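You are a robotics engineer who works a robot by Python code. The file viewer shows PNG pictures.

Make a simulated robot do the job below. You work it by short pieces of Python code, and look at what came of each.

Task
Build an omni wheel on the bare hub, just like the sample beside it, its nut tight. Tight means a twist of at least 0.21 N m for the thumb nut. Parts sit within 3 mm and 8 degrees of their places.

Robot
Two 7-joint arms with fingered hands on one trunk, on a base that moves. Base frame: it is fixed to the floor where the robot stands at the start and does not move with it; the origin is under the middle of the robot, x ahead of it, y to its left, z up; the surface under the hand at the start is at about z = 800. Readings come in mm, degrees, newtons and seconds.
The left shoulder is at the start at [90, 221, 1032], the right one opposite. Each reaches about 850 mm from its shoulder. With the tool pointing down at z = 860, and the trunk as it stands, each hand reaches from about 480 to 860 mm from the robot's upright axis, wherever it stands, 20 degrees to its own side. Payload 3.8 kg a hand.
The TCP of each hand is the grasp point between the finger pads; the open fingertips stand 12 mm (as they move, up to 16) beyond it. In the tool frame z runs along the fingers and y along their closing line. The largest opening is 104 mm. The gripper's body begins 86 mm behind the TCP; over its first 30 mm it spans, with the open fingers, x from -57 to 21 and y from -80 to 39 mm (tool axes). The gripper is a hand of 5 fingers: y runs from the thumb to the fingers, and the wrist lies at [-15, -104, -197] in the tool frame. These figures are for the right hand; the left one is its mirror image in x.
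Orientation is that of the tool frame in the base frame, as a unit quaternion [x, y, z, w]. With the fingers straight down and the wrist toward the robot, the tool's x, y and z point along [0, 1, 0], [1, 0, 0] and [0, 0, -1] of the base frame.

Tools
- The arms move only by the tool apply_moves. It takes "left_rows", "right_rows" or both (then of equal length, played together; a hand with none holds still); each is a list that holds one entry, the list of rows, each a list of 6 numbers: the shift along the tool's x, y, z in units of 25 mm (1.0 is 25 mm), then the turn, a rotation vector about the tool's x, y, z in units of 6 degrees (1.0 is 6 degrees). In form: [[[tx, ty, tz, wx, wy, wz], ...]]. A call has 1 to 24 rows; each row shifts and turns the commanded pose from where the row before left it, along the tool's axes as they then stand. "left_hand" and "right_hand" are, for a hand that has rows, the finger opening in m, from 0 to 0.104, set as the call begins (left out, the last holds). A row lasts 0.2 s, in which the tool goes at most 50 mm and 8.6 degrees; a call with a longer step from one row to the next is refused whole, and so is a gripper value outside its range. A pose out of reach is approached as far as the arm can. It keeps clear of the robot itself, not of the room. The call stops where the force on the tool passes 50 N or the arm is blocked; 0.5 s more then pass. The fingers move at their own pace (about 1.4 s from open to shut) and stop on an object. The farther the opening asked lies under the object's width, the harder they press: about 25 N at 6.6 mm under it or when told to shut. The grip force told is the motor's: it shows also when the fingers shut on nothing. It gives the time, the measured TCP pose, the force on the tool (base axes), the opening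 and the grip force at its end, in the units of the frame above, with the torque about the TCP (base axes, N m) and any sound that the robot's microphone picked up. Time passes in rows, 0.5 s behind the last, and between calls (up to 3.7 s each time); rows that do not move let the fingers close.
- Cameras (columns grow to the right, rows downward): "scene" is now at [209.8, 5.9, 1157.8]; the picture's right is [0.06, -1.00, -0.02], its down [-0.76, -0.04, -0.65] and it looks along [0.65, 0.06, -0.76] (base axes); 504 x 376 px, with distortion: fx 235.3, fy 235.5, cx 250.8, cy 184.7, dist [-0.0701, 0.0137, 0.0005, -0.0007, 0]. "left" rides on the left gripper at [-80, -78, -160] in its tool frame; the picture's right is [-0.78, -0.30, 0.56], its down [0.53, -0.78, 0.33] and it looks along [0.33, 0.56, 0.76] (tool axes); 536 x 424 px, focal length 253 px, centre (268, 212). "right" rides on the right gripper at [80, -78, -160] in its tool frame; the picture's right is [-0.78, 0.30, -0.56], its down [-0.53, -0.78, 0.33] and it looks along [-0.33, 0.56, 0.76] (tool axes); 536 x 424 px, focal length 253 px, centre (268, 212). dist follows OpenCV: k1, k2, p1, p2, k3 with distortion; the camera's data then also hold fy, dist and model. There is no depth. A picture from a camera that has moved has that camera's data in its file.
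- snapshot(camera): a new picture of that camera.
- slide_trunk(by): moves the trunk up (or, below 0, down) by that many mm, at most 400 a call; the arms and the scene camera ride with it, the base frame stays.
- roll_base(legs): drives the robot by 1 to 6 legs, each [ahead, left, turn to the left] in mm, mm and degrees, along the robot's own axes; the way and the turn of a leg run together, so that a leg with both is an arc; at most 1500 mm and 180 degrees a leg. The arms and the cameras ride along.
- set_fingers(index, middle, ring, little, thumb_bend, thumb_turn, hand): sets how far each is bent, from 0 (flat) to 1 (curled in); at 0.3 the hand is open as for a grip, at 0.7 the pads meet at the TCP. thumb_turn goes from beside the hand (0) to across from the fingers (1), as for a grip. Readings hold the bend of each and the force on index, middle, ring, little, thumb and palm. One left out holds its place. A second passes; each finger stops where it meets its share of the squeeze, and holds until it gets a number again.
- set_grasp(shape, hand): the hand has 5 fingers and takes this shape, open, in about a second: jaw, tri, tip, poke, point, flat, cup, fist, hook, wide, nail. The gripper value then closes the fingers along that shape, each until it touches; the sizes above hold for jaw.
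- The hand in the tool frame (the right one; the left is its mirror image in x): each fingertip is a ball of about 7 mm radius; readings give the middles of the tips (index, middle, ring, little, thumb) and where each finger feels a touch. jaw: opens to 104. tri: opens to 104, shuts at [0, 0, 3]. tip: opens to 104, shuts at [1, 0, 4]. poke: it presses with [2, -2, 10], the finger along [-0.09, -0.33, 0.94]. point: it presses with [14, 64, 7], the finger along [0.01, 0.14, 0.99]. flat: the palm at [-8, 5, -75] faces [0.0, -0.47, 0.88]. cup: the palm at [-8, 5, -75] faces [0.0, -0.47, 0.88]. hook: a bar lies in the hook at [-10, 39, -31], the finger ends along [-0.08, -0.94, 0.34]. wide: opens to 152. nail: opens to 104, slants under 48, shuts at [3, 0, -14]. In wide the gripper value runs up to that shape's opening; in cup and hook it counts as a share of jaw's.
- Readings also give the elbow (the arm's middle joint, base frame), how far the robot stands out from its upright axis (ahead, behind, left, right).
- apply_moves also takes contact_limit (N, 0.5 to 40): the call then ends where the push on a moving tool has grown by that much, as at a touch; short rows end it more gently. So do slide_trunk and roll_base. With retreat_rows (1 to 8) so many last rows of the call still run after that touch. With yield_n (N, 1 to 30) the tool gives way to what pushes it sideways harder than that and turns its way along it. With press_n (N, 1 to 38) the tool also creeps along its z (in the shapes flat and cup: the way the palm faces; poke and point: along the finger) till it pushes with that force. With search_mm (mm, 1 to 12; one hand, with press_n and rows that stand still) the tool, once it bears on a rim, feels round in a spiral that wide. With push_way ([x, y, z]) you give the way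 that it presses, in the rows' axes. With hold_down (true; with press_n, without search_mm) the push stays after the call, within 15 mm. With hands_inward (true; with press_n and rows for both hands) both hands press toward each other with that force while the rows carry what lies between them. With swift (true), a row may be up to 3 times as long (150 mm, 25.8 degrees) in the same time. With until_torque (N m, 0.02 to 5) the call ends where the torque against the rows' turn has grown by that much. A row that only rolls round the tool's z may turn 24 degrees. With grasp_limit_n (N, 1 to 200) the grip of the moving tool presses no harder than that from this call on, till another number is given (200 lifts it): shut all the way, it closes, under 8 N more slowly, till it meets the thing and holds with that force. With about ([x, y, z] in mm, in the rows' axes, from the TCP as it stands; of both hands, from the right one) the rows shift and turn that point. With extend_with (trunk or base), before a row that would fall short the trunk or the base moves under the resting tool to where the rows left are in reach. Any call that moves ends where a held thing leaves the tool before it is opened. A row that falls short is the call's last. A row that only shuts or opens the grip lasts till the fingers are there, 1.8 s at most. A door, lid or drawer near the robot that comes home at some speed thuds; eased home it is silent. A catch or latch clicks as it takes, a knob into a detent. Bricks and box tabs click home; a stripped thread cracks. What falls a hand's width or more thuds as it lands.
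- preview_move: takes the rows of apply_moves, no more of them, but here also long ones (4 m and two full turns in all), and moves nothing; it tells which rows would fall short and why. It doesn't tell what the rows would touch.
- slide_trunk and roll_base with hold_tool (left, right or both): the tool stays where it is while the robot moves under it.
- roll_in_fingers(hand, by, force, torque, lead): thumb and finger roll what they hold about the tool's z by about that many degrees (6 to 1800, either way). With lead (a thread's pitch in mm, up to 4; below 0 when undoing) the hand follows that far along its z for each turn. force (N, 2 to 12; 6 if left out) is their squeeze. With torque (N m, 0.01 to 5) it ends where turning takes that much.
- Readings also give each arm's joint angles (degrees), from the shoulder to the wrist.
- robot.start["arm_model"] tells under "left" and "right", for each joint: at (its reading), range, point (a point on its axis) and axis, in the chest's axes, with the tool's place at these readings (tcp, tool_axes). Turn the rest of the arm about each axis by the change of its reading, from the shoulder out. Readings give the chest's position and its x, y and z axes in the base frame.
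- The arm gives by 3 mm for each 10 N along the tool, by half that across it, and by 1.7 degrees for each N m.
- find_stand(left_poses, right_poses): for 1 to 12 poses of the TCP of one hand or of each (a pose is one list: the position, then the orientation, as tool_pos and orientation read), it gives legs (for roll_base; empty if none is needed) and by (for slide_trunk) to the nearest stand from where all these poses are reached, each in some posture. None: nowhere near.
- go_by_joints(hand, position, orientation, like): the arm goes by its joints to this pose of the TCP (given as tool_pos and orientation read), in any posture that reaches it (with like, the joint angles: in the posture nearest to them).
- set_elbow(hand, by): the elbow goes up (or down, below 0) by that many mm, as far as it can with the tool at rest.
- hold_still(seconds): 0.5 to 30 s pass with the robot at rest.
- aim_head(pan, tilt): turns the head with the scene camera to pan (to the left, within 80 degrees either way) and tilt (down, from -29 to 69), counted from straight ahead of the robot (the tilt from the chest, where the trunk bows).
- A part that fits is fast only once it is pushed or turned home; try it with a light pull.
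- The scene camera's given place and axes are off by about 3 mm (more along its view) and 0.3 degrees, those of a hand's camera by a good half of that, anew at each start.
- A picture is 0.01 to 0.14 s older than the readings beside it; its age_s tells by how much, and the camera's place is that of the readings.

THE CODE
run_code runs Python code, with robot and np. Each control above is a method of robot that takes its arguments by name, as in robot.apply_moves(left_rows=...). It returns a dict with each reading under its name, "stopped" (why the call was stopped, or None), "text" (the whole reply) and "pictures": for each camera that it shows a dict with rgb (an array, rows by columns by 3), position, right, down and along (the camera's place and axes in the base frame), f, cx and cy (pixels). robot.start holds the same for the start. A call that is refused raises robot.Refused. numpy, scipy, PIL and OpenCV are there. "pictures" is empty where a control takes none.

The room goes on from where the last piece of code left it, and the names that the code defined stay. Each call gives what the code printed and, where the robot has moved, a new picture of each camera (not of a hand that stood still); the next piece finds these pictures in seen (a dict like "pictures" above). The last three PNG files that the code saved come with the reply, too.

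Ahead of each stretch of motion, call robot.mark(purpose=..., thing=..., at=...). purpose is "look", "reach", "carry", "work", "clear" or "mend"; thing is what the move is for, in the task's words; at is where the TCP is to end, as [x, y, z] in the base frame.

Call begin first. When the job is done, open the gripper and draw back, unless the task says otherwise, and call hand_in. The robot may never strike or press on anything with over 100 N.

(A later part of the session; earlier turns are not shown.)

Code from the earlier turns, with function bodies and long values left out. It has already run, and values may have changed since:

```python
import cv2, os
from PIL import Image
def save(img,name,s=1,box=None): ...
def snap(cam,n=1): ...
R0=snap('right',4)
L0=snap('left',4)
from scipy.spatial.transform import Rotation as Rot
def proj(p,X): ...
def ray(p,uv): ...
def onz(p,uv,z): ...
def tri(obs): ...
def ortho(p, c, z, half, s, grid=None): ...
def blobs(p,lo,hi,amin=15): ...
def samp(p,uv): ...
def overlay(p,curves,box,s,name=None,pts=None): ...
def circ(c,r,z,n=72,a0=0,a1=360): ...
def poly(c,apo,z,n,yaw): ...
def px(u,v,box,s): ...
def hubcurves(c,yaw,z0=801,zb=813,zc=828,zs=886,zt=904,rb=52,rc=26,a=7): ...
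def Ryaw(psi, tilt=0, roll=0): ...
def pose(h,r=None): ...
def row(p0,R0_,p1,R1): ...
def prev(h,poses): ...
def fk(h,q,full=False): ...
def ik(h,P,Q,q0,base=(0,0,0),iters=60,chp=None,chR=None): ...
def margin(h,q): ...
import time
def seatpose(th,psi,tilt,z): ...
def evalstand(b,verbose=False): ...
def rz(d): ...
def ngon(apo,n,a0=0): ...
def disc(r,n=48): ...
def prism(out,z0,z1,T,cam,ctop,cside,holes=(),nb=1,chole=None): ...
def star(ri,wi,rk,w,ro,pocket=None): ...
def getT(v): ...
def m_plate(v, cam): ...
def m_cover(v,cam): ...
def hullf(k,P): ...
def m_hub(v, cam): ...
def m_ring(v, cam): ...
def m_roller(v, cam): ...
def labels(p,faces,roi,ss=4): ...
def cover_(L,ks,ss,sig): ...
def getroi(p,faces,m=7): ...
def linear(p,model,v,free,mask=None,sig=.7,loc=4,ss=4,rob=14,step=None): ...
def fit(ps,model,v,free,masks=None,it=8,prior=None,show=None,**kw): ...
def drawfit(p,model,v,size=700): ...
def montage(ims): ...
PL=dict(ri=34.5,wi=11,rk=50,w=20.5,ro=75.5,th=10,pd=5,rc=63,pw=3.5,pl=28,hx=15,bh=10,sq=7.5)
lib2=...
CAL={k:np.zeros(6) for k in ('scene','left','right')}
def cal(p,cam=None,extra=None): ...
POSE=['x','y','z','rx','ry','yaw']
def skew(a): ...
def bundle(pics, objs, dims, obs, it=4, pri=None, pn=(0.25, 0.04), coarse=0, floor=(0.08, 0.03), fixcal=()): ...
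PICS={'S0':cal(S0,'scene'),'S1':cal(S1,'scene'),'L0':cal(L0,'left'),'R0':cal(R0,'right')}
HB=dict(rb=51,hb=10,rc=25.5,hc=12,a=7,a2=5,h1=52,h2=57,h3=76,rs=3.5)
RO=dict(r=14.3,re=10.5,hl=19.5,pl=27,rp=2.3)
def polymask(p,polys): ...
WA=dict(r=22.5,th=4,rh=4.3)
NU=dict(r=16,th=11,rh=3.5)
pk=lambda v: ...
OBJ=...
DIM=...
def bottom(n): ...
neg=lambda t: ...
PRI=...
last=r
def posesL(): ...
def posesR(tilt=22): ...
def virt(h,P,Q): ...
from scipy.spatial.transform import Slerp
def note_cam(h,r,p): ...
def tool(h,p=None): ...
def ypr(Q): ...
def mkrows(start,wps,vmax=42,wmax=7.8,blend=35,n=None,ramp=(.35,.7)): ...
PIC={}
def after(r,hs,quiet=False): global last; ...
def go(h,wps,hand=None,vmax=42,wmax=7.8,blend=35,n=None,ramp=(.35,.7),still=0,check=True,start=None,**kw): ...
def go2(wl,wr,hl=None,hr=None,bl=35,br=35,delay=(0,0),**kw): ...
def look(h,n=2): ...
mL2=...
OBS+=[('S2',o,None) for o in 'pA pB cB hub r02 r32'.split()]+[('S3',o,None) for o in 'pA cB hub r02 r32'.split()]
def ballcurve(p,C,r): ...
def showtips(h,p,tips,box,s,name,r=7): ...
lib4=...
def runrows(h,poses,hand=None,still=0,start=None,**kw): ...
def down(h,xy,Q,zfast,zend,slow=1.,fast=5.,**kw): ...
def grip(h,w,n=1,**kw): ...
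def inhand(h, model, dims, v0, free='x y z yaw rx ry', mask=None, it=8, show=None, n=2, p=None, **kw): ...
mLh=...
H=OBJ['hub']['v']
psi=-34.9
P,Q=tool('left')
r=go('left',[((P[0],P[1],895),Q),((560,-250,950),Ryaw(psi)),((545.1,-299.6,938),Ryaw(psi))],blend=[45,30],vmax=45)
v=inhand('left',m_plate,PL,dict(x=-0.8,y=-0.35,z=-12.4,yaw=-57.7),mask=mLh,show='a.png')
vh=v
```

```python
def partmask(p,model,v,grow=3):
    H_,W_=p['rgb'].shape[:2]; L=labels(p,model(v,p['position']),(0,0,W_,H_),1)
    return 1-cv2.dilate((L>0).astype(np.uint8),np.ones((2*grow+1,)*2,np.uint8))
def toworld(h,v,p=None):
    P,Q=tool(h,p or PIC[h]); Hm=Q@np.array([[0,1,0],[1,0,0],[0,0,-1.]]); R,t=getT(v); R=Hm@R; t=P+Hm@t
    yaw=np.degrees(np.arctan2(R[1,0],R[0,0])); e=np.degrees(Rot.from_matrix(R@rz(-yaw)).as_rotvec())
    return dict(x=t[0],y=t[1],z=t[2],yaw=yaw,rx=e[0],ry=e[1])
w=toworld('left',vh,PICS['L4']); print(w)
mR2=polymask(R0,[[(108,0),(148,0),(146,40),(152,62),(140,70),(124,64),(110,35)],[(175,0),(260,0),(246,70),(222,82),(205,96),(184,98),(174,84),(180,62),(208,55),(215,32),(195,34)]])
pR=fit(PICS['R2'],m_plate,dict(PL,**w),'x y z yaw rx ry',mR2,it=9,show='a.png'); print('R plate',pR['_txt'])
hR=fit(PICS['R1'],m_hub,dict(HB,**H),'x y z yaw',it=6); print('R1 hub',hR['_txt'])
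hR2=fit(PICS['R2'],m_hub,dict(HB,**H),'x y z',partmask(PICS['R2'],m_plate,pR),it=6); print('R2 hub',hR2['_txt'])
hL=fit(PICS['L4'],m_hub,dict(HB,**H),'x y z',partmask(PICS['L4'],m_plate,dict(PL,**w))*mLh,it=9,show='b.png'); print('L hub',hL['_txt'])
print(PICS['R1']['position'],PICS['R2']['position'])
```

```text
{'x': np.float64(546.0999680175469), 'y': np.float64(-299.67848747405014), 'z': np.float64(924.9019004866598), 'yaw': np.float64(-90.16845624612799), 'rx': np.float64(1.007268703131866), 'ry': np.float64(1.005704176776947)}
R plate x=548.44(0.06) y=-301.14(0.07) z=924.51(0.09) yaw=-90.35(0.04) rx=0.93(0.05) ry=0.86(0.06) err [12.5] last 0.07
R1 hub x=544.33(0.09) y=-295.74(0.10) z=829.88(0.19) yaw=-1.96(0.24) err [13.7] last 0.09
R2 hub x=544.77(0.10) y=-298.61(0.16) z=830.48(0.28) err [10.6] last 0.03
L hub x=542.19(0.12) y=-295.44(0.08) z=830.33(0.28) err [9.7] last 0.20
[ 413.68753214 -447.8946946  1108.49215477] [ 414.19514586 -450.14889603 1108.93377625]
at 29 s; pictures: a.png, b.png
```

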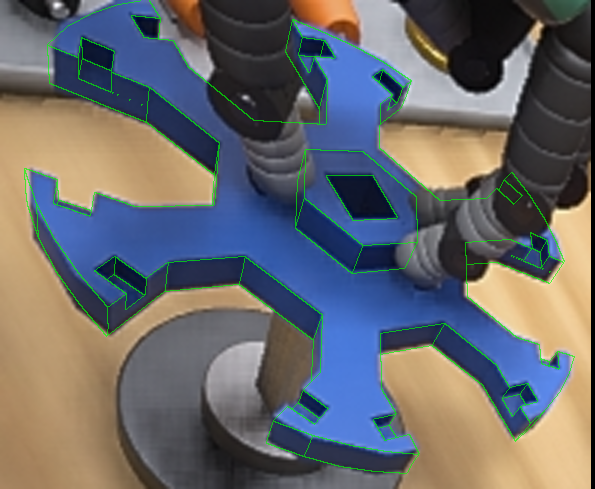

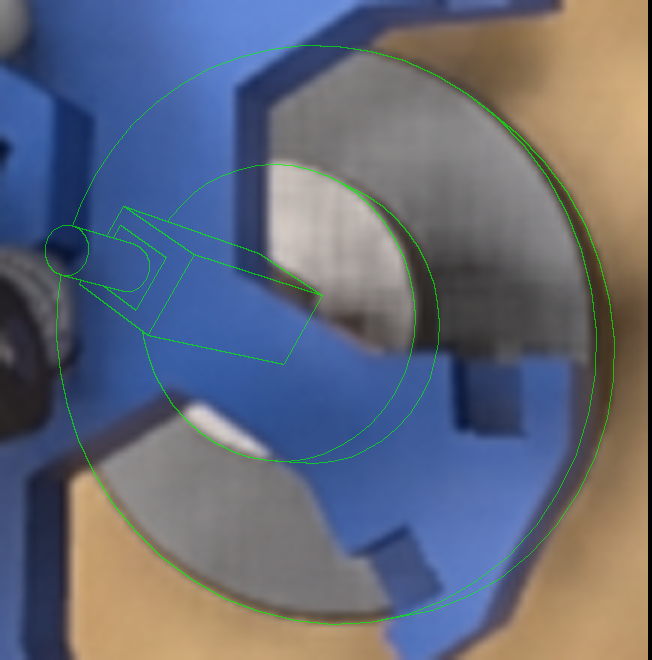

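```python
lib5=r'''
def shifted(h,c,d,w,start=None):
    # tool pose after turning by rotvec w (deg, base axes) about the point c and shifting by d
    P,Q=start or tool(h); R=Rot.from_rotvec(np.radians(w)).as_matrix(); c=np.array(c,float)
    return c+R@(P-c)+np.array(d,float),R@Q
def xyz(v): return np.array([v['x'],v['y'],v['z']])
'''
open('lib5.py','w').write(lib5); exec(lib5)
print(PICS['R1']['raw']['position'],PICS['R2']['raw']['position'])
st=tool('left'); P1,Q1=shifted('left',xyz(w),(-3.8,3.0,0),(-0.95,-0.9,-2.1),st)
ps=[(st[0]+(P1-st[0])*.5,Slerp([0,1],Rot.from_matrix([st[1],Q1]))(.5).as_matrix()),(P1-[0,0,2],Q1)]+[(P1-[0,0,z],Q1) for z in (6,10,14,18,22,25)]
r=runrows('left',ps,start=st,contact_limit=4)
vh=inhand('left',m_plate,PL,{k:vh[k] for k in POSE},mask=mLh); PICS['L5']=PIC['left']; PICS['R3']=look('right',3)
w=toworld('left',vh,PICS['L5']); print({k:round(float(x),2) for k,x in w.items()})
mR3=polymask(R0,[[(100,0),(148,0),(146,60),(150,82),(138,90),(120,84),(104,55)],[(170,0),(260,0),(240,90),(216,102),(199,116),(178,118),(168,104),(174,80),(202,73),(210,52),(190,54)]])
pR=fit(PICS['R3'],m_plate,dict(PL,**dict(w,x=w['x']+2.3,y=w['y']-1.5)),'x y z yaw rx ry',mR3,it=9,show='a.png'); print('R plate',pR['_txt'])
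save(PICS['L5']['rgb'],'b.png',10,(235,220,335,310))
```

```text
[ 413.7 -449.1 1110.8] [ 414.  -449.  1110.9]
left t 31.5 P [ 541.5 -296.1  911.8] ypr [-36.74   0.99  -0.06] F [0.4, 0.7, -1.2] gap 21.6 grip 17.6 q [115, -2, -87, 74, 70, -68, 48]
  + {'left_touch': [[-6.5, 14.4, 3.0], [7.3, 13.3, 3.5], None, None, [0.1, -15.1, 2.6]], "left joints allow a turn about the tool's z of": [70.0, -50.0]}
  in hand: x=-0.17(0.03) y=0.45(0.03) z=-12.41(0.06) yaw=-53.81(0.03) rx=0.05(0.08) ry=-0.07(0.05) err [9.9] last 0.02
{'x': 541.77, 'y': -295.73, 'z': 899.37, 'yaw': -90.56, 'rx': -0.65, 'ry': -0.84}
R plate x=542.95(0.06) y=-298.20(0.08) z=898.74(0.11) yaw=-90.76(0.05) rx=-0.84(0.06) ry=-1.16(0.08) err [13.2] last 0.03
at 32 s; pictures: scene, left, a.png, b.png
```

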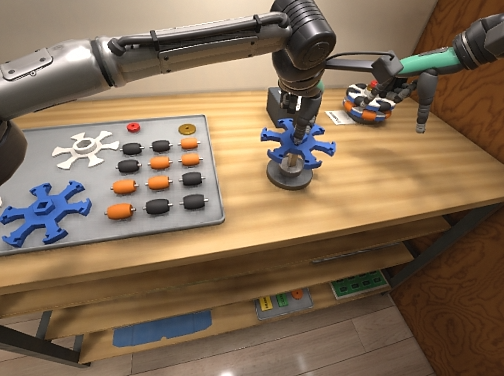

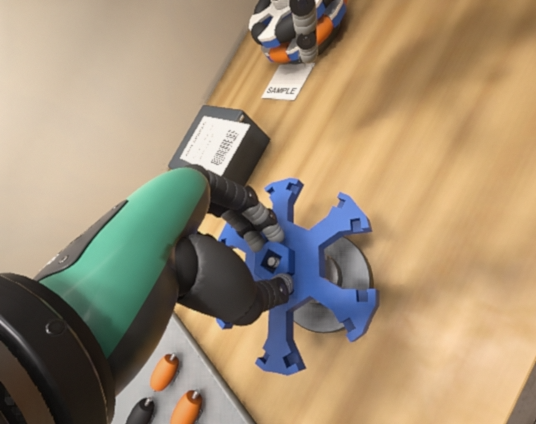

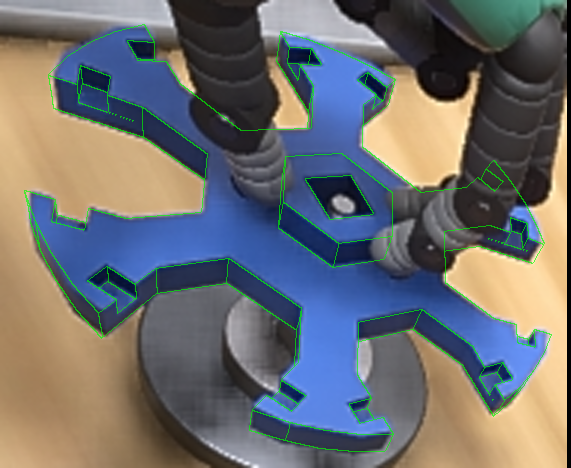

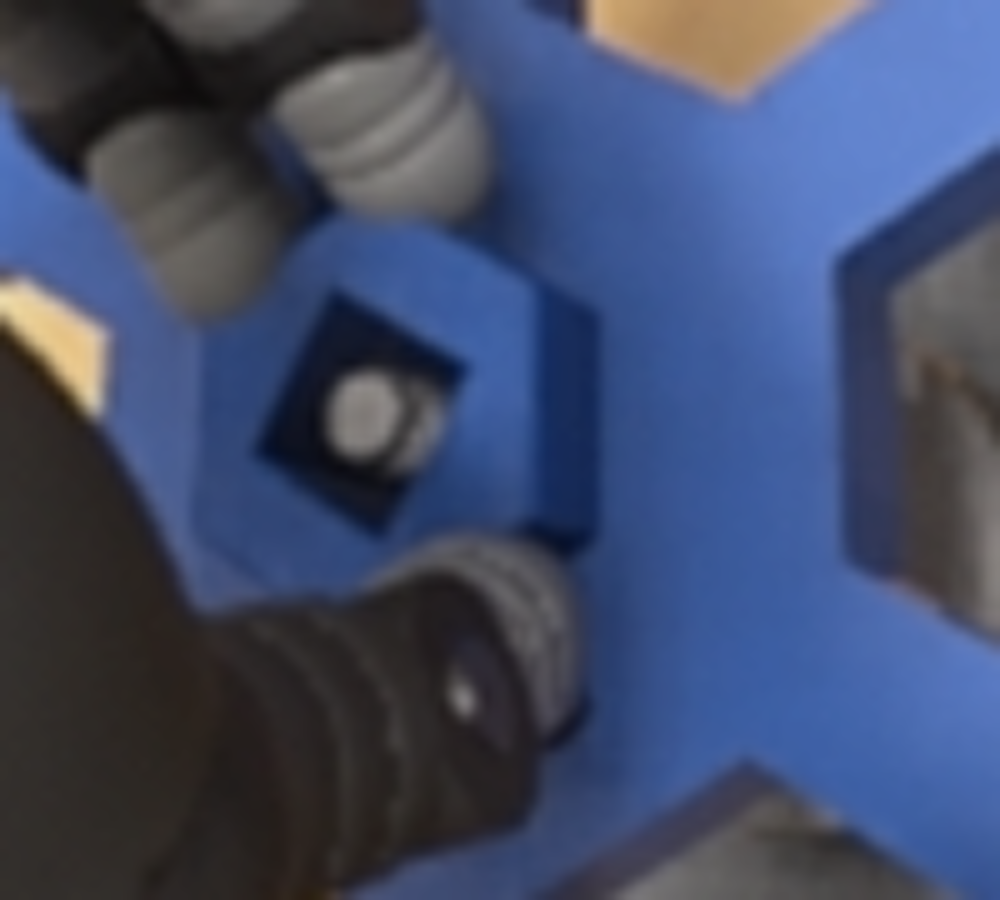

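```python
def inframe(p,v):
    R,t=getT(v); q=dict(p); q['position']=R.T@(p['position']-t)
    for k in ('right','down','along'): q[k]=R.T@p[k]
    return q
qL_=inframe(PICS['L5'],w); qR_=inframe(PICS['R3'],pR)
roi=getroi(PICS['R3'],m_plate(pR,PICS['R3']['position'])); print(roi)
X,e=tri([(qL_,px(365,412,(235,220),10)),(qR_,px(343,204,roi[:2],3))]); Xw=getT(w)[0]@X
print('stud top rel. plate (base axes)',np.round(Xw,2),e)
vh=inhand('left',m_plate,PL,{k:vh[k] for k in POSE},mask=mLh,it=4); w2=toworld('left',vh); print({k:round(float(x),2) for k,x in w2.items()})
```

```text
(37, 19, 226, 175)
stud top rel. plate (base axes) [2.11 0.47 7.06] [array([0.06, 0.02]), array([ 0.04, -0.03])]
  in hand: x=-0.16(0.03) y=0.45(0.03) z=-12.43(0.05) yaw=-53.82(0.03) rx=0.11(0.08) ry=-0.11(0.06) err [10.3] last 0.07
{'x': 541.78, 'y': -295.73, 'z': 899.36, 'yaw': -90.57, 'rx': -0.62, 'ry': -0.92}
at 32 s; pictures: none, as the robot has not moved
```

```python
st=tool('left'); P1,Q1=shifted('left',xyz(w2),(2.1,0.4,0),(0.7,1.0,-2.1),st)
zs=[0,1.5,3,4.5,6,8,11,16,21,26,31,36,41,46,50,53,55,56.5,58,59,60,61]
r=runrows('left',[(P1-[0,0,z],Q1) for z in zs],start=st,contact_limit=6)
print(r['left_moment'],r['left_finger forces'])
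vh=inhand('left',m_plate,PL,{k:vh[k] for k in POSE},mask=mLh,it=6); w=toworld('left',vh); print({k:round(float(x),2) for k,x in w.items()})
save(look('right')['rgb'],'b.png',4,(50,0,270,200))
```

```text
left t 36.5 P [ 544.7 -298.7  853.2] ypr [-39.12  -0.07   0.  ] F [0.1, 0.1, 2.4] gap 22.4 grip 18.0 q [109, -2, -90, 73, 67, -63, 47]
STOPPED stopped in row 22 (left hand): the force on the tool changed by as much as was asked; the commanded pose now lies on the row's line, as far along as the tool got
  + {'left_touch': [[-5.9, 14.2, 3.5], [8.5, 14.3, 4.5], None, None, [0.5, -15.3, 1.8]], "left joints allow a turn about the tool's z of": [70.0, -50.0], 'stopped in row 22 (left hand)': "the force on the tool changed by as much as was asked; the commanded pose now lies on the row's line, as far along as the tool got"}
[-0.01, -0.02, -0.01] [7.6, 9.7, 0.0, 0.0, 16.8, 0.0]
  in hand: x=-0.31(0.03) y=0.98(0.03) z=-11.82(0.06) yaw=-53.07(0.03) rx=-0.34(0.07) ry=0.21(0.05) err [9.1] last 0.03
{'x': 545.12, 'y': -297.78, 'z': 841.39, 'yaw': -92.19, 'rx': -0.09, 'ry': 0.43}
at 37 s; pictures: scene, left, b.png
```

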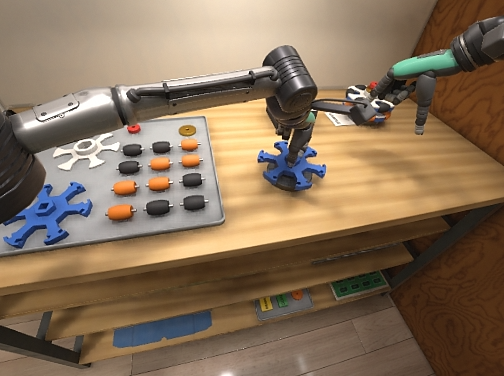

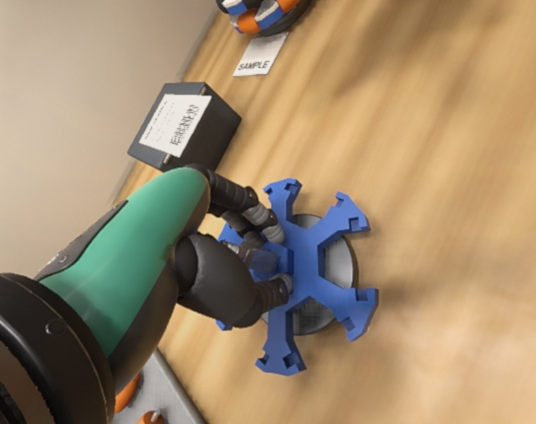

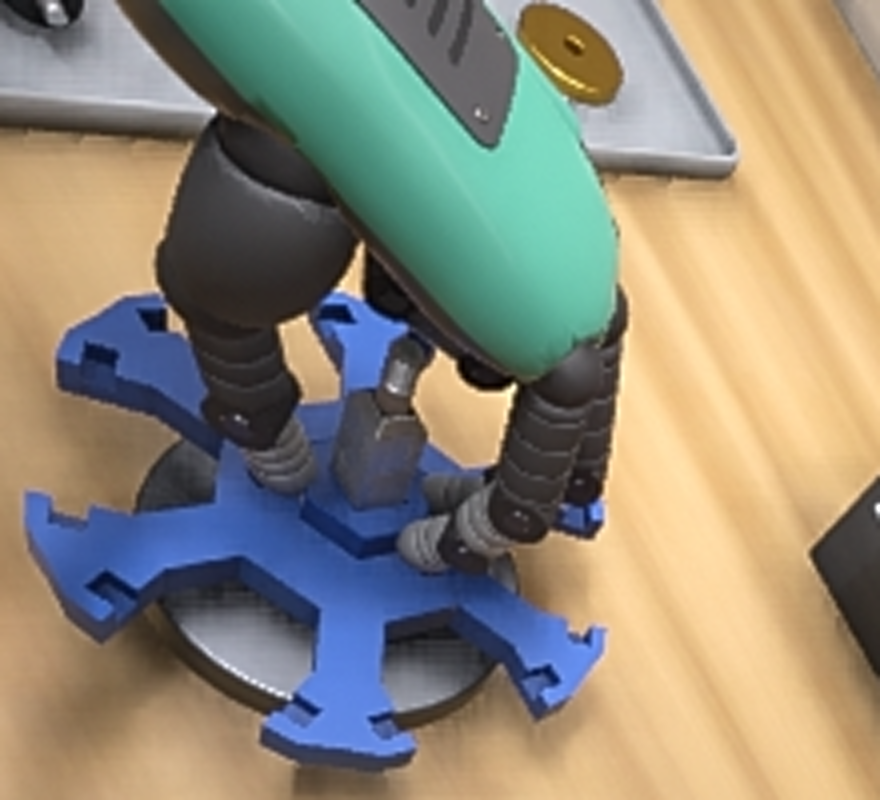

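```python
robot.mark(purpose="clear", thing="first blue plate", at=[552,352,900])
st=tool('left'); P,Q=st
rows=[[0.]*6]*2+mkrows(st,[((P[0],P[1],965),Q),((552,330,930),Ryaw(-42)),((552,352,890),Ryaw(-42))],blend=[35,30],vmax=47); print(len(rows))
print(robot.preview_move(left_rows=[rows])['text'][:200])
r=after(robot.apply_moves(left_rows=[rows],left_hand=0.062),['left'])
PICS['R4']=look('right',3); PICS['L6']=look('left',2)
def m_hubplate(v,cam):
    u=dict(HB,x=v['x'],y=v['y'],z=v['z']-v['th'],yaw=v.get('hy',-2.3)); f=m_hub(u,cam)
    lo=[(k+20,P) for k,P in f if k<=4]
    T=getT(u); R,t=T; a=HB
    up=prism(ngon(a['a'],4),v['th']+v['bh'],a['h1'],T,cam,25,26,(),4)+[(k+20,P) for k,P in f[-1-len([1 for k,P in f if k>=10])-0:] ]
    return lo+m_plate(v,cam)+up
sp=fit(PICS['R4'],m_hubplate,dict(PL,x=544.8,y=-298.6,z=841.5,yaw=-92.2),'x y z yaw rx ry',it=7,show='a.png'); print(sp['_txt'])
```

```text
21
every row is in reach
left fingertips at the last pose, as now bent (base frame): [[555.0, 336.0, 886.0], [568.0, 348.0, 886.0], [563.0, 374.0, 956.0], [570.0, 384.0, 960.0], [533.0, 366.0, 888.0]]
left t 42.6 P [548.2 352.6 889.9] ypr [-4.185e+01 -1.000e-02 -2.600e-01] F [0.6, -0.1, 0.9] gap 61.0 grip 0.0 q [97, 88, -72, 92, 112, -68, -37]
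  + {"left joints allow a turn about the tool's z of": [80.0, -210.0]}
x=545.68(0.05) y=-297.98(0.07) z=840.96(0.11) yaw=-92.20(0.04) rx=-0.14(0.07) ry=-0.07(0.08) err [13.3] last 0.03
at 43 s; pictures: scene, left, a.png
```

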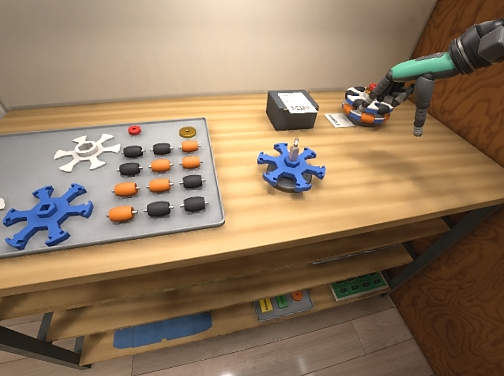

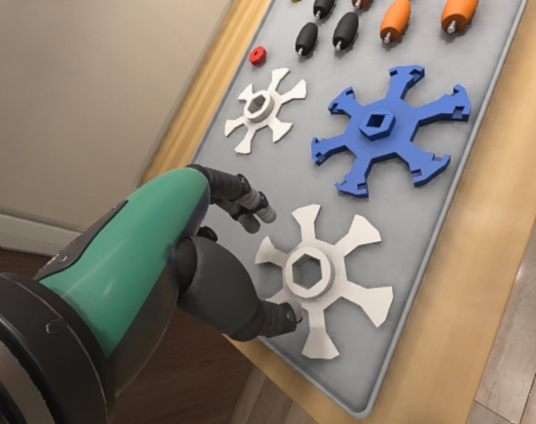

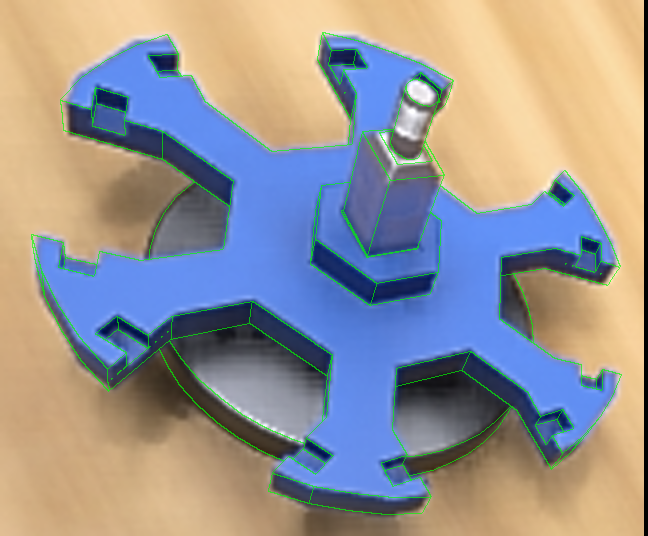

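```python
def toolview(p,P,Q,xplane,s=6,yr=(-80,80),zr=(-110,25)):
    ys=np.arange(yr[0],yr[1],1/s); zs=np.arange(zr[0],zr[1],1/s); Z,Y=np.meshgrid(zs,ys,indexing='ij')
    X=np.stack([np.full_like(Y,xplane),Y,Z],-1)@Q.T+P; uv=proj(p,X).astype(np.float32)
    im=cv2.remap(np.ascontiguousarray(p['rgb']),uv[...,0],uv[...,1],cv2.INTER_CUBIC); im=(255*(im/255.)**.7).astype(np.uint8)
    for y in range(yr[0],yr[1],10):
        for z in range(zr[0],zr[1],10): cv2.drawMarker(im,(int((y-yr[0])*s),int((z-zr[0])*s)),(255,255,0) if y and z else (255,0,0),cv2.MARKER_CROSS,5,1)
    return im
# left hand as seen by the right camera in R3: tie through the plate
PLt,QLt=tool('left',PICS['L5']); w5=toworld('left',dict(x=-0.17,y=0.45,z=-12.41,yaw=-53.81,rx=.05,ry=-.07),PICS['L5'])
off=xyz(pR)-xyz(w5)
i1=toolview(PICS['R3'],PLt+off,QLt,-8,s=5,zr=(-80,25)); i2=toolview(PICS['L5'],PLt,QLt,-8,s=5,zr=(-80,25))
Image.fromarray(np.hstack([i1,i2])).save('a.png')
```

```text
at 43 s; pictures: a.png
```

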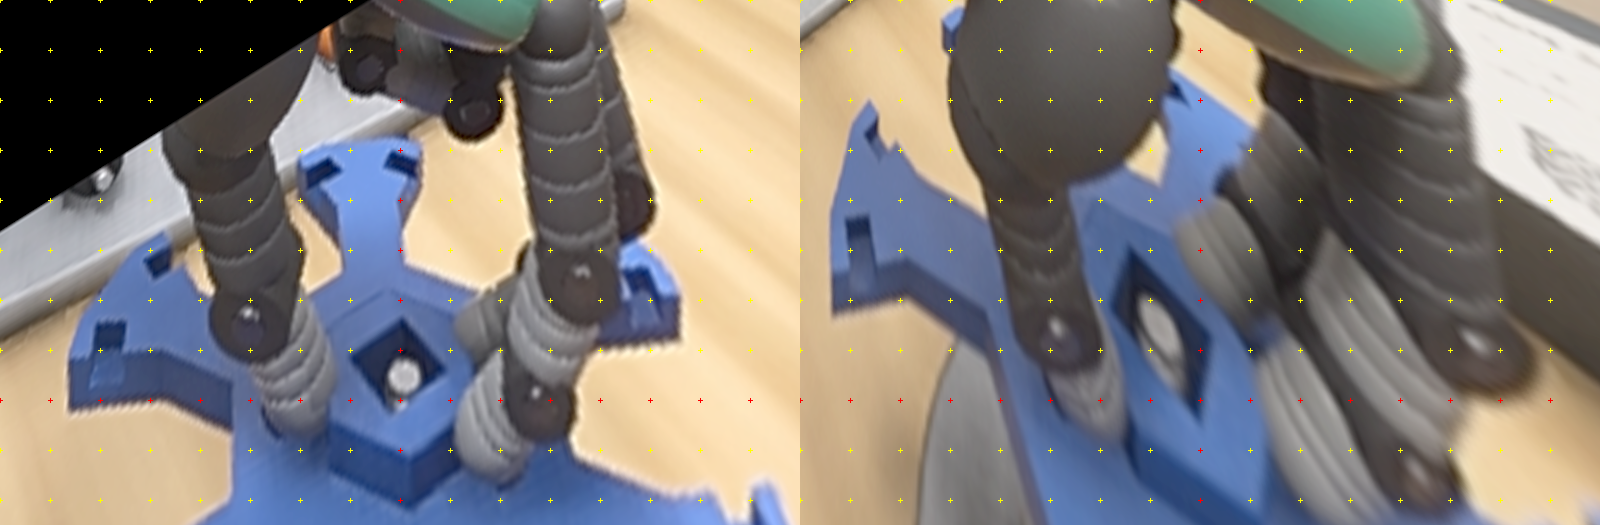

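```python
lib6=r'''
def spheres(g,held=False):
    a=g/2+7
    S=[(0,a,4,7),(1,a+4,-3,8),(2,a+7,-10.5,8),(3,a+11,-23,9),(4,a+14,-36,9),(5,a+12,-58,10),(6,30,-80,13),(0,-a,3,8.5),(0,-a-9,-17.5,9.5),(0,-a-12,-33,11),(0,-a-14,-50,13),(0,-35,-75,23),
       (-10,-4,-47,8),(-10,12,-35,9),(-12,35,-45,9),(-27,12,-42,9),(-27,35,-50,9),(-40,10,-50,9),(-42,30,-58,9),(-8,5,-85,12)]
    if held: S+=[(x,0,5,15) for x in (-8,8)]+[(x,0,5,11) for x in (-15,15)]+[(x,0,5,3) for x in (-26,26)]
    return np.array(S,float)
def clearance(start,rows,g,held,ztop=0):
    P,Q=start; S=spheres(g,held); best=1e9; best2=1e9
    for rw in rows:
        for i in range(4):
            P=P+Q@np.array(rw[:3])*25/4; Q=Q@Rot.from_rotvec(np.radians(np.array(rw[3:])*6/4)).as_matrix()
            X=S[:,:3]@Q.T+P; d=np.linalg.norm(X[:,:2]-WC,axis=1)
            for rr,zt in ((9.7,887),(3.6,906.5)): best=min(best,(np.hypot(np.maximum(d-rr,0),np.maximum(X[:,2]-zt,0))-S[:,3]).min())
            best2=min(best2,(np.hypot(np.maximum(d-78,0),np.maximum(X[:,2]-ztop,0))-S[:,3]).min())
    return round(best,1),round(best2,1)
'''
open('lib6.py','w').write(lib6); exec(lib6)
WC=np.array([545.3,-298.0])
RP={n:np.array([OBJ[n]['v']['x'],OBJ[n]['v']['y']]) for n in OBJ if n[0]=='r'}
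robot.mark(purpose="reach", thing="orange roller 1", at=[618.8,-87.1,823])
st=tool('right'); wps=[((575,-250,950),Ryaw(10)),((618.8,-87.1,905),Ryaw(-2.5)),((618.8,-87.1,851),Ryaw(-2.5))]
print(clearance(st,mkrows(st,wps),104,False,852))
r=go('right',wps,hand=40,blend=[80,30]); print(r['right_fingertips'])
PICS['R5']=look('right',3)
Image.fromarray(showtips('right',PICS['R5'],[r['right_fingertips'][0],r['right_fingertips'][4]],(130,170,340,380),5,None)).save('a.png')
```

```text
(np.float64(40.4), np.float64(73.3))
right t 45.8 P [619.4 -87.3 850. ] ypr [-2.43  0.06 -0.1 ] F [-0.3, 1.0, 0.3] gap 40.9 grip 0.0 q [92, 19, -71, 89, 43, -87, 62]
  + {"right joints allow a turn about the tool's z of": [90.0, -110.0]}
[[0.6, 26.8, 3.9], [-9.3, -3.9, -46.7], [-25.0, -7.0, -55.5], [-36.1, -8.1, -62.0], [0.3, -27.8, 3.0]]
at 46 s; pictures: scene, right, a.png
```

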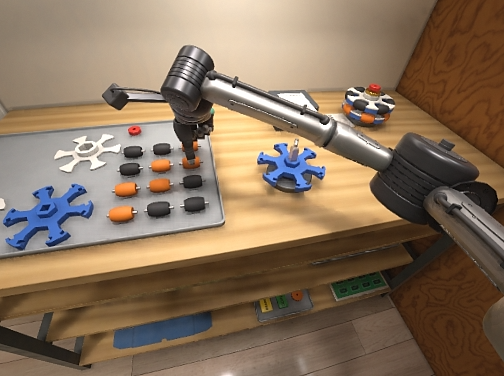

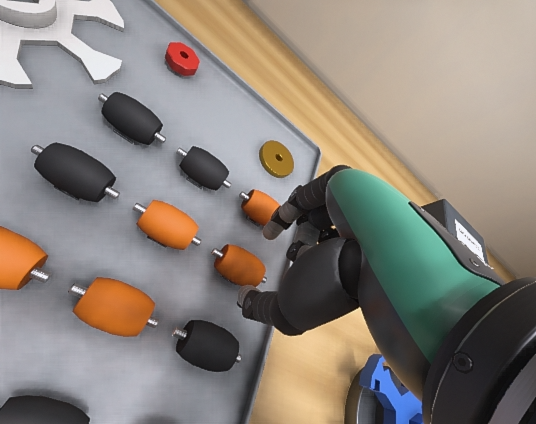

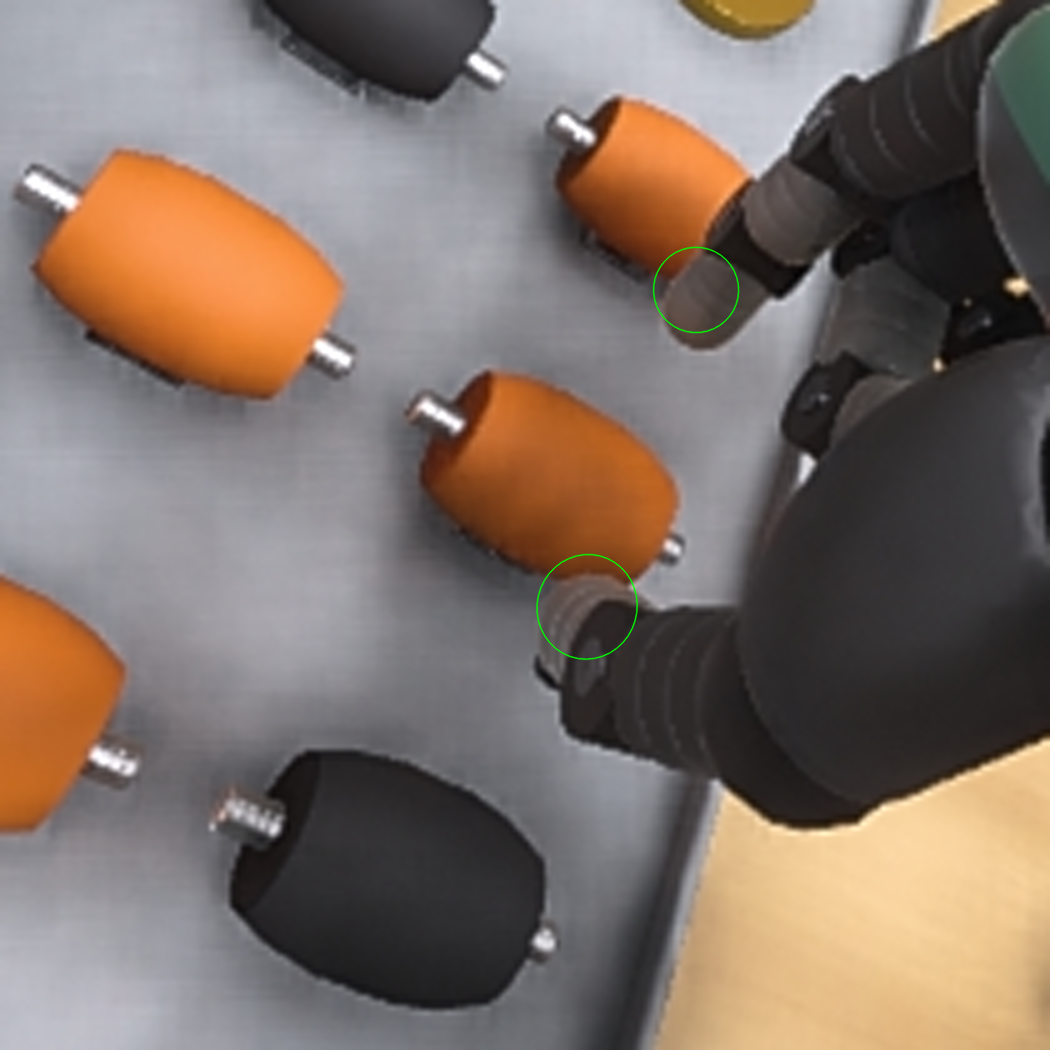

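```python
lib2=lib2.replace("val=lambda k: objs[k[1]]['v'].get(k[2],0) if k[0]=='obj' else dims[k[1]][0][k[2]]","val=lambda k: objs[k[1]]['v'].get(k[2],0) if k[0]=='obj' else (CAL[k[1]][k[2]] if k[0]=='cal' else dims[k[1]][0][k[2]])")
lib2=lib2.replace("print('last step',np.round(np.abs(d).max(),2),'err',es)","print('last step',np.round(np.abs(d).max(),2),'max err',max(es.values()))")
keep={k:v.copy() for k,v in CAL.items()}; exec(lib2); CAL.update(keep); open('lib2.py','w').write(lib2)
def tipprior(c,dx,dy,s=.45):
    k=205*np.pi/180; C=CAL[c]
    return [([(('cal',c,0),1),(('cal',c,4),k)],C[0]+k*C[4]-dx,s),([(('cal',c,1),1),(('cal',c,3),-k)],C[1]-k*C[3]-dy,s)]
TP=tipprior('right',0.8,2.6)+tipprior('left',0.,-0.4)
mR5=polymask(R0,[[(536,424),(536,160),(335,160),(292,186),(272,212),(259,230),(266,243),(283,240),(283,275),(272,290),(255,282),(238,283),(232,305),(244,322),(285,340),(355,315),(420,380),(420,424)]])
mL6=polymask(L0,[[(0,424),(0,250),(190,160),(245,172),(266,192),(280,215),(272,226),(256,236),(235,228),(225,245),(262,298),(292,298),(306,315),(298,332),(250,345),(180,312),(120,390),(110,424)]])
for n in ('L3','L4','L5','R2','R3','R4'): PICS.pop(n+'x',None)
BP={n:PICS[n] for n in 'S0 S1 L0 R0 R1 L1 S2 S3 L2 L3 R5 L6 L4'.split()}
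OBS2=OBS+[('L3','pB',mL2)]+[('R5',o,mR5) for o in 'r22 r21 r20 r12 r11 r30 r31 wa nut cB'.split()]+[('L6',o,mL6) for o in 'cA pA cB nut'.split()]
OBS2+=[('L4','hub',partmask(cal(PICS['L4']),m_plate,dict(PL,x=546.1,y=-299.68,z=924.9,yaw=-90.17,rx=1,ry=1))*mLh)]
PRI2=PRI+TP+[([(('obj','pB','z'),1)],814.8,.7)]
DIM['RO']=(RO,'r re hl rp pl'.split())
t0=time.time(); bundle(BP,OBJ,DIM,OBS2,it=8,pri=PRI2,coarse=3,pn=(1.1,.1)); print(time.time()-t0)
```

```text
last step 0.29 max err 23.5
scene [ 1.    1.22 -8.47  0.02  0.15 -0.05] [1.16 1.13 1.24 0.1  0.11 0.1 ]
left [ 0.49 -1.58  0.16 -0.13  0.32 -0.15] [0.39 0.39 0.68 0.06 0.05 0.07]
right [-0.85 -0.68  1.58 -0.26  0.14 -0.1 ] [0.45 0.43 0.87 0.07 0.07 0.07]
{'S0': [-0.63, 0.75, -0.49, 0.01, -0.03, -0.03], 'S1': [0.48, -1.55, -0.28, -0.12, 0.1, 0.06], 'L0': [-1.45, 0.47, -1.18, -0.04, 0.02, -0.01], 'R0': [1.19, 0.8, -1.4, 0.07, -0.03, -0.03], 'R1': [-0.22, 2.03, 0.08, -0.12, 0.04, 0.1], 'L1': [-1.38, 0.99, -1.72, -0.01, -0.09, -0.01], 'S2': [0.42, 0.55, -0.45, 0.03, -0.04, -0.03], 'S3': [0.26, 0.9, -0.41, 0.09, 0.03, -0.02], 'L2': [0.06, -1.3, 0.89, -0.01, 0.08, -0.04], 'L3': [-0.12, -0.46, 1.06, 0.05, -0.1, -0.01], 'R5': [0.2, -0.84, 1.63, -0.09, 0.07, -0.1], 'L6': [-0.92, 1.56, -0.06, -0.1, 0.07, 0.05], 'L4': [0.96, -2.71, 1.06, 0.1, 0.0, -0.03]}
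pA x=538.05(0.50) y=188.87(0.45) z=814.19(0.53) yaw=-4.50(0.07)
pB x=742.04(0.54) y=329.70(0.48) z=813.98(0.52) yaw=-2.38(0.07)
cA x=552.46(0.56) y=353.85(0.46) z=806.60(0.53) yaw=29.09(0.07)
cB x=727.54(0.51) y=156.09(0.48) z=807.17(0.53) yaw=-2.39(0.07)
hub x=544.37(0.69) y=-298.59(0.46) z=829.44(0.58) yaw=-2.56(0.15)
wa x=761.68(0.58) y=-89.77(0.50) z=809.57(0.55)
nut x=791.02(0.55) y=49.15(0.51) z=815.77(0.56)
r00 x=500.65(0.53) y=51.83(0.49) z=817.19(0.57) yaw=-2.61(0.43)
r01 x=497.41(0.56) y=-14.55(0.49) z=817.21(0.57) yaw=-2.73(0.51)
r02 x=494.09(0.58) y=-80.93(0.48) z=817.15(0.57) yaw=-1.40(0.37)
r10 x=562.96(0.54) y=49.19(0.50) z=817.24(0.57) yaw=-2.27(0.67)
r11 x=560.19(0.54) y=-16.95(0.46) z=817.14(0.56) yaw=-2.56(0.12)
r12 x=557.10(0.57) y=-83.59(0.47) z=817.06(0.56) yaw=-2.89(0.16)
r20 x=625.26(0.52) y=46.87(0.46) z=816.82(0.55) yaw=-1.23(0.21)
r21 x=622.65(0.55) y=-19.77(0.46) z=817.25(0.57) yaw=-2.35(0.26)
r22 x=619.56(0.59) y=-86.34(0.48) z=817.21(0.57) yaw=-3.22(0.35)
r30 x=687.25(0.54) y=44.06(0.47) z=816.96(0.56) yaw=0.03(0.29)
r31 x=684.55(0.55) y=-22.22(0.47) z=817.07(0.56) yaw=-1.39(0.26)
r32 x=680.41(0.72) y=-88.74(0.55) z=817.18(0.58) yaw=-0.25(0.93)
PL th=11.40 bh=11.21 pd=6.43 ro=75.16 w=20.52 hx=15.12 sq=7.37 rc=62.76
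CV th=4.19 br=24.27 bh=13.27 ro=75.54 w=20.16 hx=15.40
HB rb=51.55 rc=25.65 hb=14.72 hc=13.94 a=6.89 a2=4.45 h1=54.27 h2=56.89 h3=75.93 rs=3.49
WA r=22.81 th=6.34
NU r=15.60 th=12.55
RO r=14.46 re=10.63 hl=19.00 rp=1.00 pl=26.50
86.53842949867249
at 46 s; pictures: none, as the robot has not moved
```

```python
lib7=r'''
def m_roller(v,cam):  # axis along local y
    R,t=getT(v); c=R.T@(cam-t); d=disc(1,32)
    ring=lambda r,y: np.c_[r*d[:,0],np.full(len(d),y),r*d[:,1]]@R.T+t
    ys=np.linspace(-1,1,9); body=np.vstack([ring(v['r']-(v['r']-v['re'])*y*y,y*v['hl']) for y in ys])
    def pin(s):
        k=2 if s>0 else 4
        return [hullf(k,np.vstack([ring(v['rp'],s*v['hl']),ring(v['rp'],s*v['pl'])])),hullf(k+1,np.vstack([ring(v['rp']*.45,s*(v['hl']+.5)),ring(v['rp']*.45,s*(v['pl']-.5))]))]
    f=[]
    for s in (1,-1):
        if c[1]*s<v['hl']: f+=pin(s)
    f+=[hullf(1,body)]
    for s in (1,-1):
        if c[1]*s>=v['hl']: f+=[hullf(6,ring(v['re'],s*v['hl']))]+pin(s)
    return f
'''
open('lib7.py','w').write(lib7); exec(lib7)
RO.update(rp=2.5,pl=27)
p=cal(PICS['R5']); ims=[]; 
for n in 'r22 r21 r20 r12 r11 r31'.split():
    OBJ[n]['model']=m_roller
    v=fit(p,m_roller,dict(RO,**dict(OBJ[n]['v'],z=819.0)),'x y yaw r re hl rp pl',mR5,it=9); print(n,v['_txt']); ims.append(drawfit(p,m_roller,v,480))
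Image.fromarray(np.vstack([np.pad(m,((0,0),(0,1500-m.shape[1]),(0,0))) for m in (montage(ims[:3]),montage(ims[3:]))])).save('a.png')
```

```text
r22 x=618.17(0.08) y=-85.10(0.08) yaw=-2.57(0.18) r=13.82(0.14) re=10.06(0.13) hl=19.09(0.09) rp=2.22(0.11) pl=26.66(0.19) err [11.6] last 0.05
r21 x=621.22(0.04) y=-19.00(0.07) yaw=-2.66(0.12) r=13.65(0.12) re=10.34(0.19) hl=18.87(0.09) rp=2.38(0.08) pl=27.06(0.16) err [14.4] last 0.06
r20 x=623.61(0.04) y=47.23(0.05) yaw=-2.36(0.15) r=14.50(0.07) re=10.48(0.09) hl=18.89(0.06) rp=2.77(0.11) pl=26.65(0.14) err [13.9] last 0.06
r12 x=555.75(0.03) y=-82.27(0.05) yaw=-2.90(0.11) r=14.18(0.06) re=10.68(0.09) hl=18.83(0.07) rp=2.10(0.10) pl=27.07(0.18) err [10.5] last 0.01
r11 x=558.66(0.02) y=-16.11(0.05) yaw=-2.83(0.06) r=14.13(0.06) re=10.58(0.10) hl=18.89(0.06) rp=1.98(0.05) pl=27.00(0.11) err [12.5] last 0.06
r31 x=682.61(0.09) y=-21.50(0.11) yaw=-2.06(0.36) r=14.67(0.13) re=10.53(0.22) hl=19.00(0.13) rp=2.86(0.22) pl=26.49(0.35) err [16.5] last 0.23
at 46 s; pictures: a.png
```

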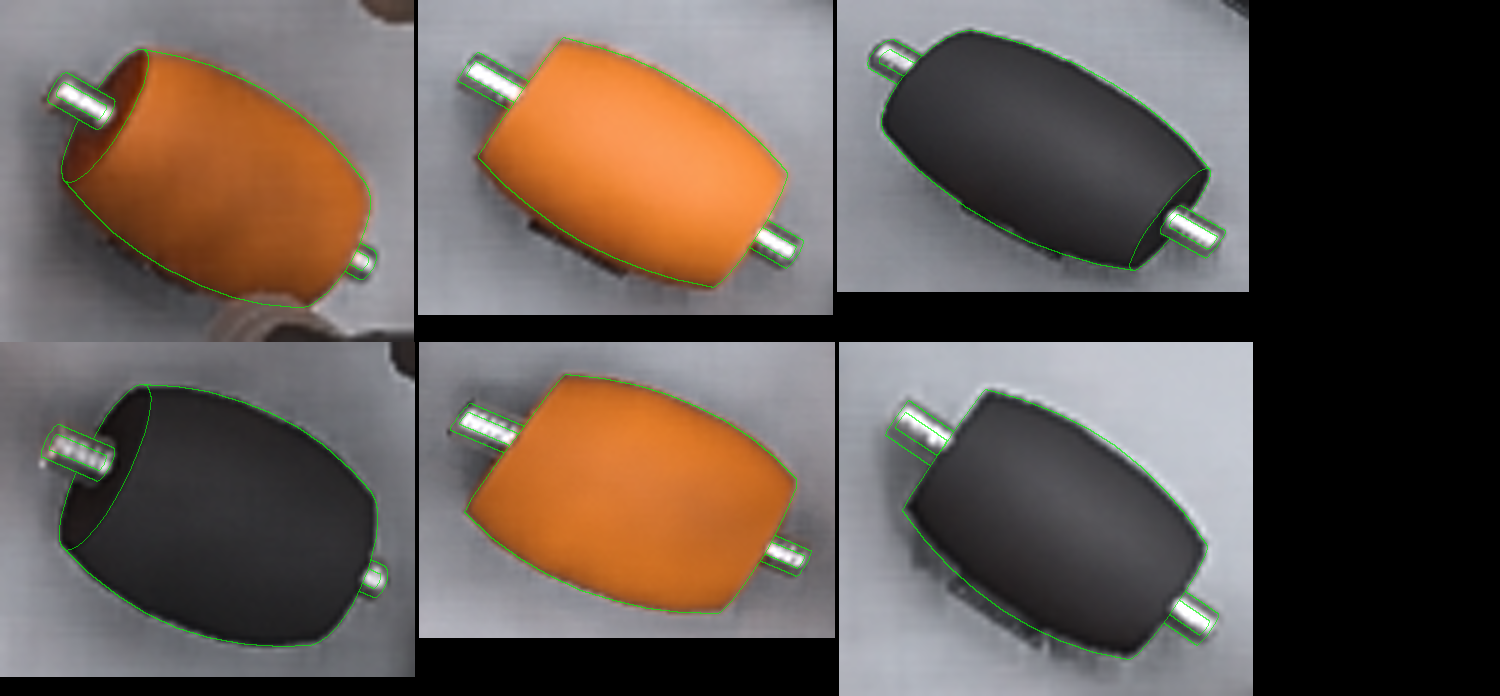

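```python
RO.update(r=14.1,re=10.5,hl=18.9,rp=2.25,pl=27.)
A=np.array([[1,i,j] for i in range(4) for j in range(3)],float); B=np.array([[OBJ['r%d%d'%(i,j)]['v'][k] for k in 'xy'] for i in range(4) for j in range(3)])
co=np.linalg.lstsq(A,B,rcond=None)[0]; print(co,np.abs(A@co-B).max())
RP={'r%d%d'%(i,j):np.array([1,i,j])@co for i in range(4) for j in range(3)}; ONTRAY=set(RP); RZ=817.1
lib8=r'''
def handmask(h,g,p=None,grow=1.0):
    # mask from the sphere model of the hand
    p=cal(p or PIC[h]); P,Q=tool(h,p); m=np.ones(p['rgb'].shape[:2],np.uint8); S=spheres(g)
    if h=='left': S[:,0]*=-1
    chains=[(0,1),(1,2),(2,3),(3,4),(4,5),(5,6),(7,8),(8,9),(9,10),(10,11),(12,13),(13,14),(15,16),(17,18)]
    for a,b in chains:
        uv=np.vstack([proj(p,ballcurve(p,P+Q@S[i,:3],S[i,3]+grow)) for i in (a,b)]); cv2.fillPoly(m,[cv2.convexHull(np.round(uv).astype(np.int32))],0)
    body=np.array([(536,424),(536,270),(480,235),(440,197),(415,197),(360,165),(330,165),(325,200),(335,240),(355,315),(420,380),(420,424)])
    if h=='left': body[:,0]=535-body[:,0]
    cv2.fillPoly(m,[body.astype(np.int32)],0); return m
def groupshift(p,items,mask,it=6,d0=(0,0,0)):
    d=np.array(d0,float); H_,W_=p['rgb'].shape[:2]
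    for i in range(it):
        H=np.eye(3)/25; g=-d/25
        for model,v in items:
            u=dict(v,x=v['x']+d[0],y=v['y']+d[1],z=v['z']+d[2]); c=proj(p,xyz(u))
            if not(15<c[0]<W_-15 and 15<c[1]<H_-15) or mask[int(c[1]),int(c[0])]==0: continue
            a,b,e,_=linear(p,model,u,['x','y','z'],mask,**(dict(rob=45,loc=8) if i<it//2 else {})); H+=a/(e*e*12); g+=b/(e*e*12)
        s=np.linalg.solve(H,g); d+=np.clip(s*1.15,-3,3)
    return d,np.sqrt(np.diag(np.linalg.inv(H))),np.abs(s).max()
def find_roller(n,show='a.png'):
    p=look('right',2); m=handmask('right',last['right_finger_gap'],p)
    items=[(m_roller,dict(RO,x=RP[k][0],y=RP[k][1],z=RZ,yaw=-2.6)) for k in ONTRAY]
    items+=[(m_ring,dict(WA,**OBJ['wa']['v'])),(m_ring,dict(NU,**OBJ['nut']['v']))]
    d,sd,ls=groupshift(p,items,m,it=8)
    v=fit(p,m_roller,dict(RO,x=RP[n][0]+d[0],y=RP[n][1]+d[1],z=RZ+d[2],yaw=-2.6),'x y yaw',m,it=4,show=show)
    print('shift',np.round(d,2),np.round(sd,2),round(ls,2),'|',v['_txt'],'| off grid',np.round(xyz(v)[:2]-RP[n]-d[:2],2)); return v
def pick_roller(n,v,force=8):
    Q=Ryaw(-2.6); T=xyz(v)-Q@np.array([0.4,-0.4,4.5]); st=tool('right'); P=st[0]
    ps=[(np.r_[P[:2]+(T[:2]-P[:2])*a,P[2]+(T[2]-P[2])*b],Q) for a,b in ((.7,.12),(1,.38),(1,.68),(1,.9),(1,1))]
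    r=runrows('right',ps,start=st); assert not r['stopped']
    r=grip('right',15,n=3,grasp_limit_n=force); ONTRAY.discard(n); return r
'''
open('lib8.py','w').write(lib8); exec(lib8)
v=find_roller('r22')
r=pick_roller('r22',v)
p=look('right'); m=handmask('right',r['right_finger_gap'],p)
vr=inhand('right',m_roller,RO,dict(x=-0.4,y=0.4,z=-4.5,yaw=0),'x y z yaw rx',m,p=p,it=9,show='a.png')
save((p['rgb']*(0.5+0.5*m[...,None])).astype(np.uint8),'b.png',6,(190,190,350,340))
```

```text
[[500.75589259  51.8981759 ]
 [ 62.24815552  -2.58780757]
 [ -3.12068392 -66.44481438]] 0.8457464102915537
shift [-1.08  0.88  1.09] [0.02 0.02 0.05] 0.01 | x=618.37(0.07) y=-85.30(0.08) yaw=-2.76(0.23) err [11.9] last 0.07 | off grid [ 0.44 -0.01]
right t 47.3 P [618.3 -85.1 822.9] ypr [-2.47  0.08 -0.18] F [0.0, 0.5, 0.5] gap 40.9 grip 0.0 q [90, 19, -72, 89, 41, -85, 63]
  + {"right joints allow a turn about the tool's z of": [90.0, -120.0]}
right t 48.8 P [617.6 -86.1 823. ] ypr [-2.44  0.01 -0.24] F [-0.4, 0.1, 0.0] gap 23.7 grip 8.2 q [90, 19, -73, 89, 41, -85, 63]
  + {'left_mean force': [0.09, 0.27, -0.18], 'right_mean force': [-0.06, -0.13, 0.02], 'right_touch': [[0.0, 14.7, 4.1], None, None, None, [-0.2, -12.7, 3.0]], "right joints allow a turn about the tool's z of": [90.0, -120.0]}
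  tips [-1.0, 19.4, 4.3] [-9.3, -4.4, -54.8] [-0.5, -17.5, 2.9] ff [6.6, 0.0, 0.0, 0.0, 6.6, 0.1]
  in hand: x=0.12(0.19) y=0.40(0.15) z=-3.31(0.36) yaw=-0.93(0.30) rx=-0.98(0.40) err [10.5] last 0.34
at 49 s; pictures: scene, right, a.png, b.png
```

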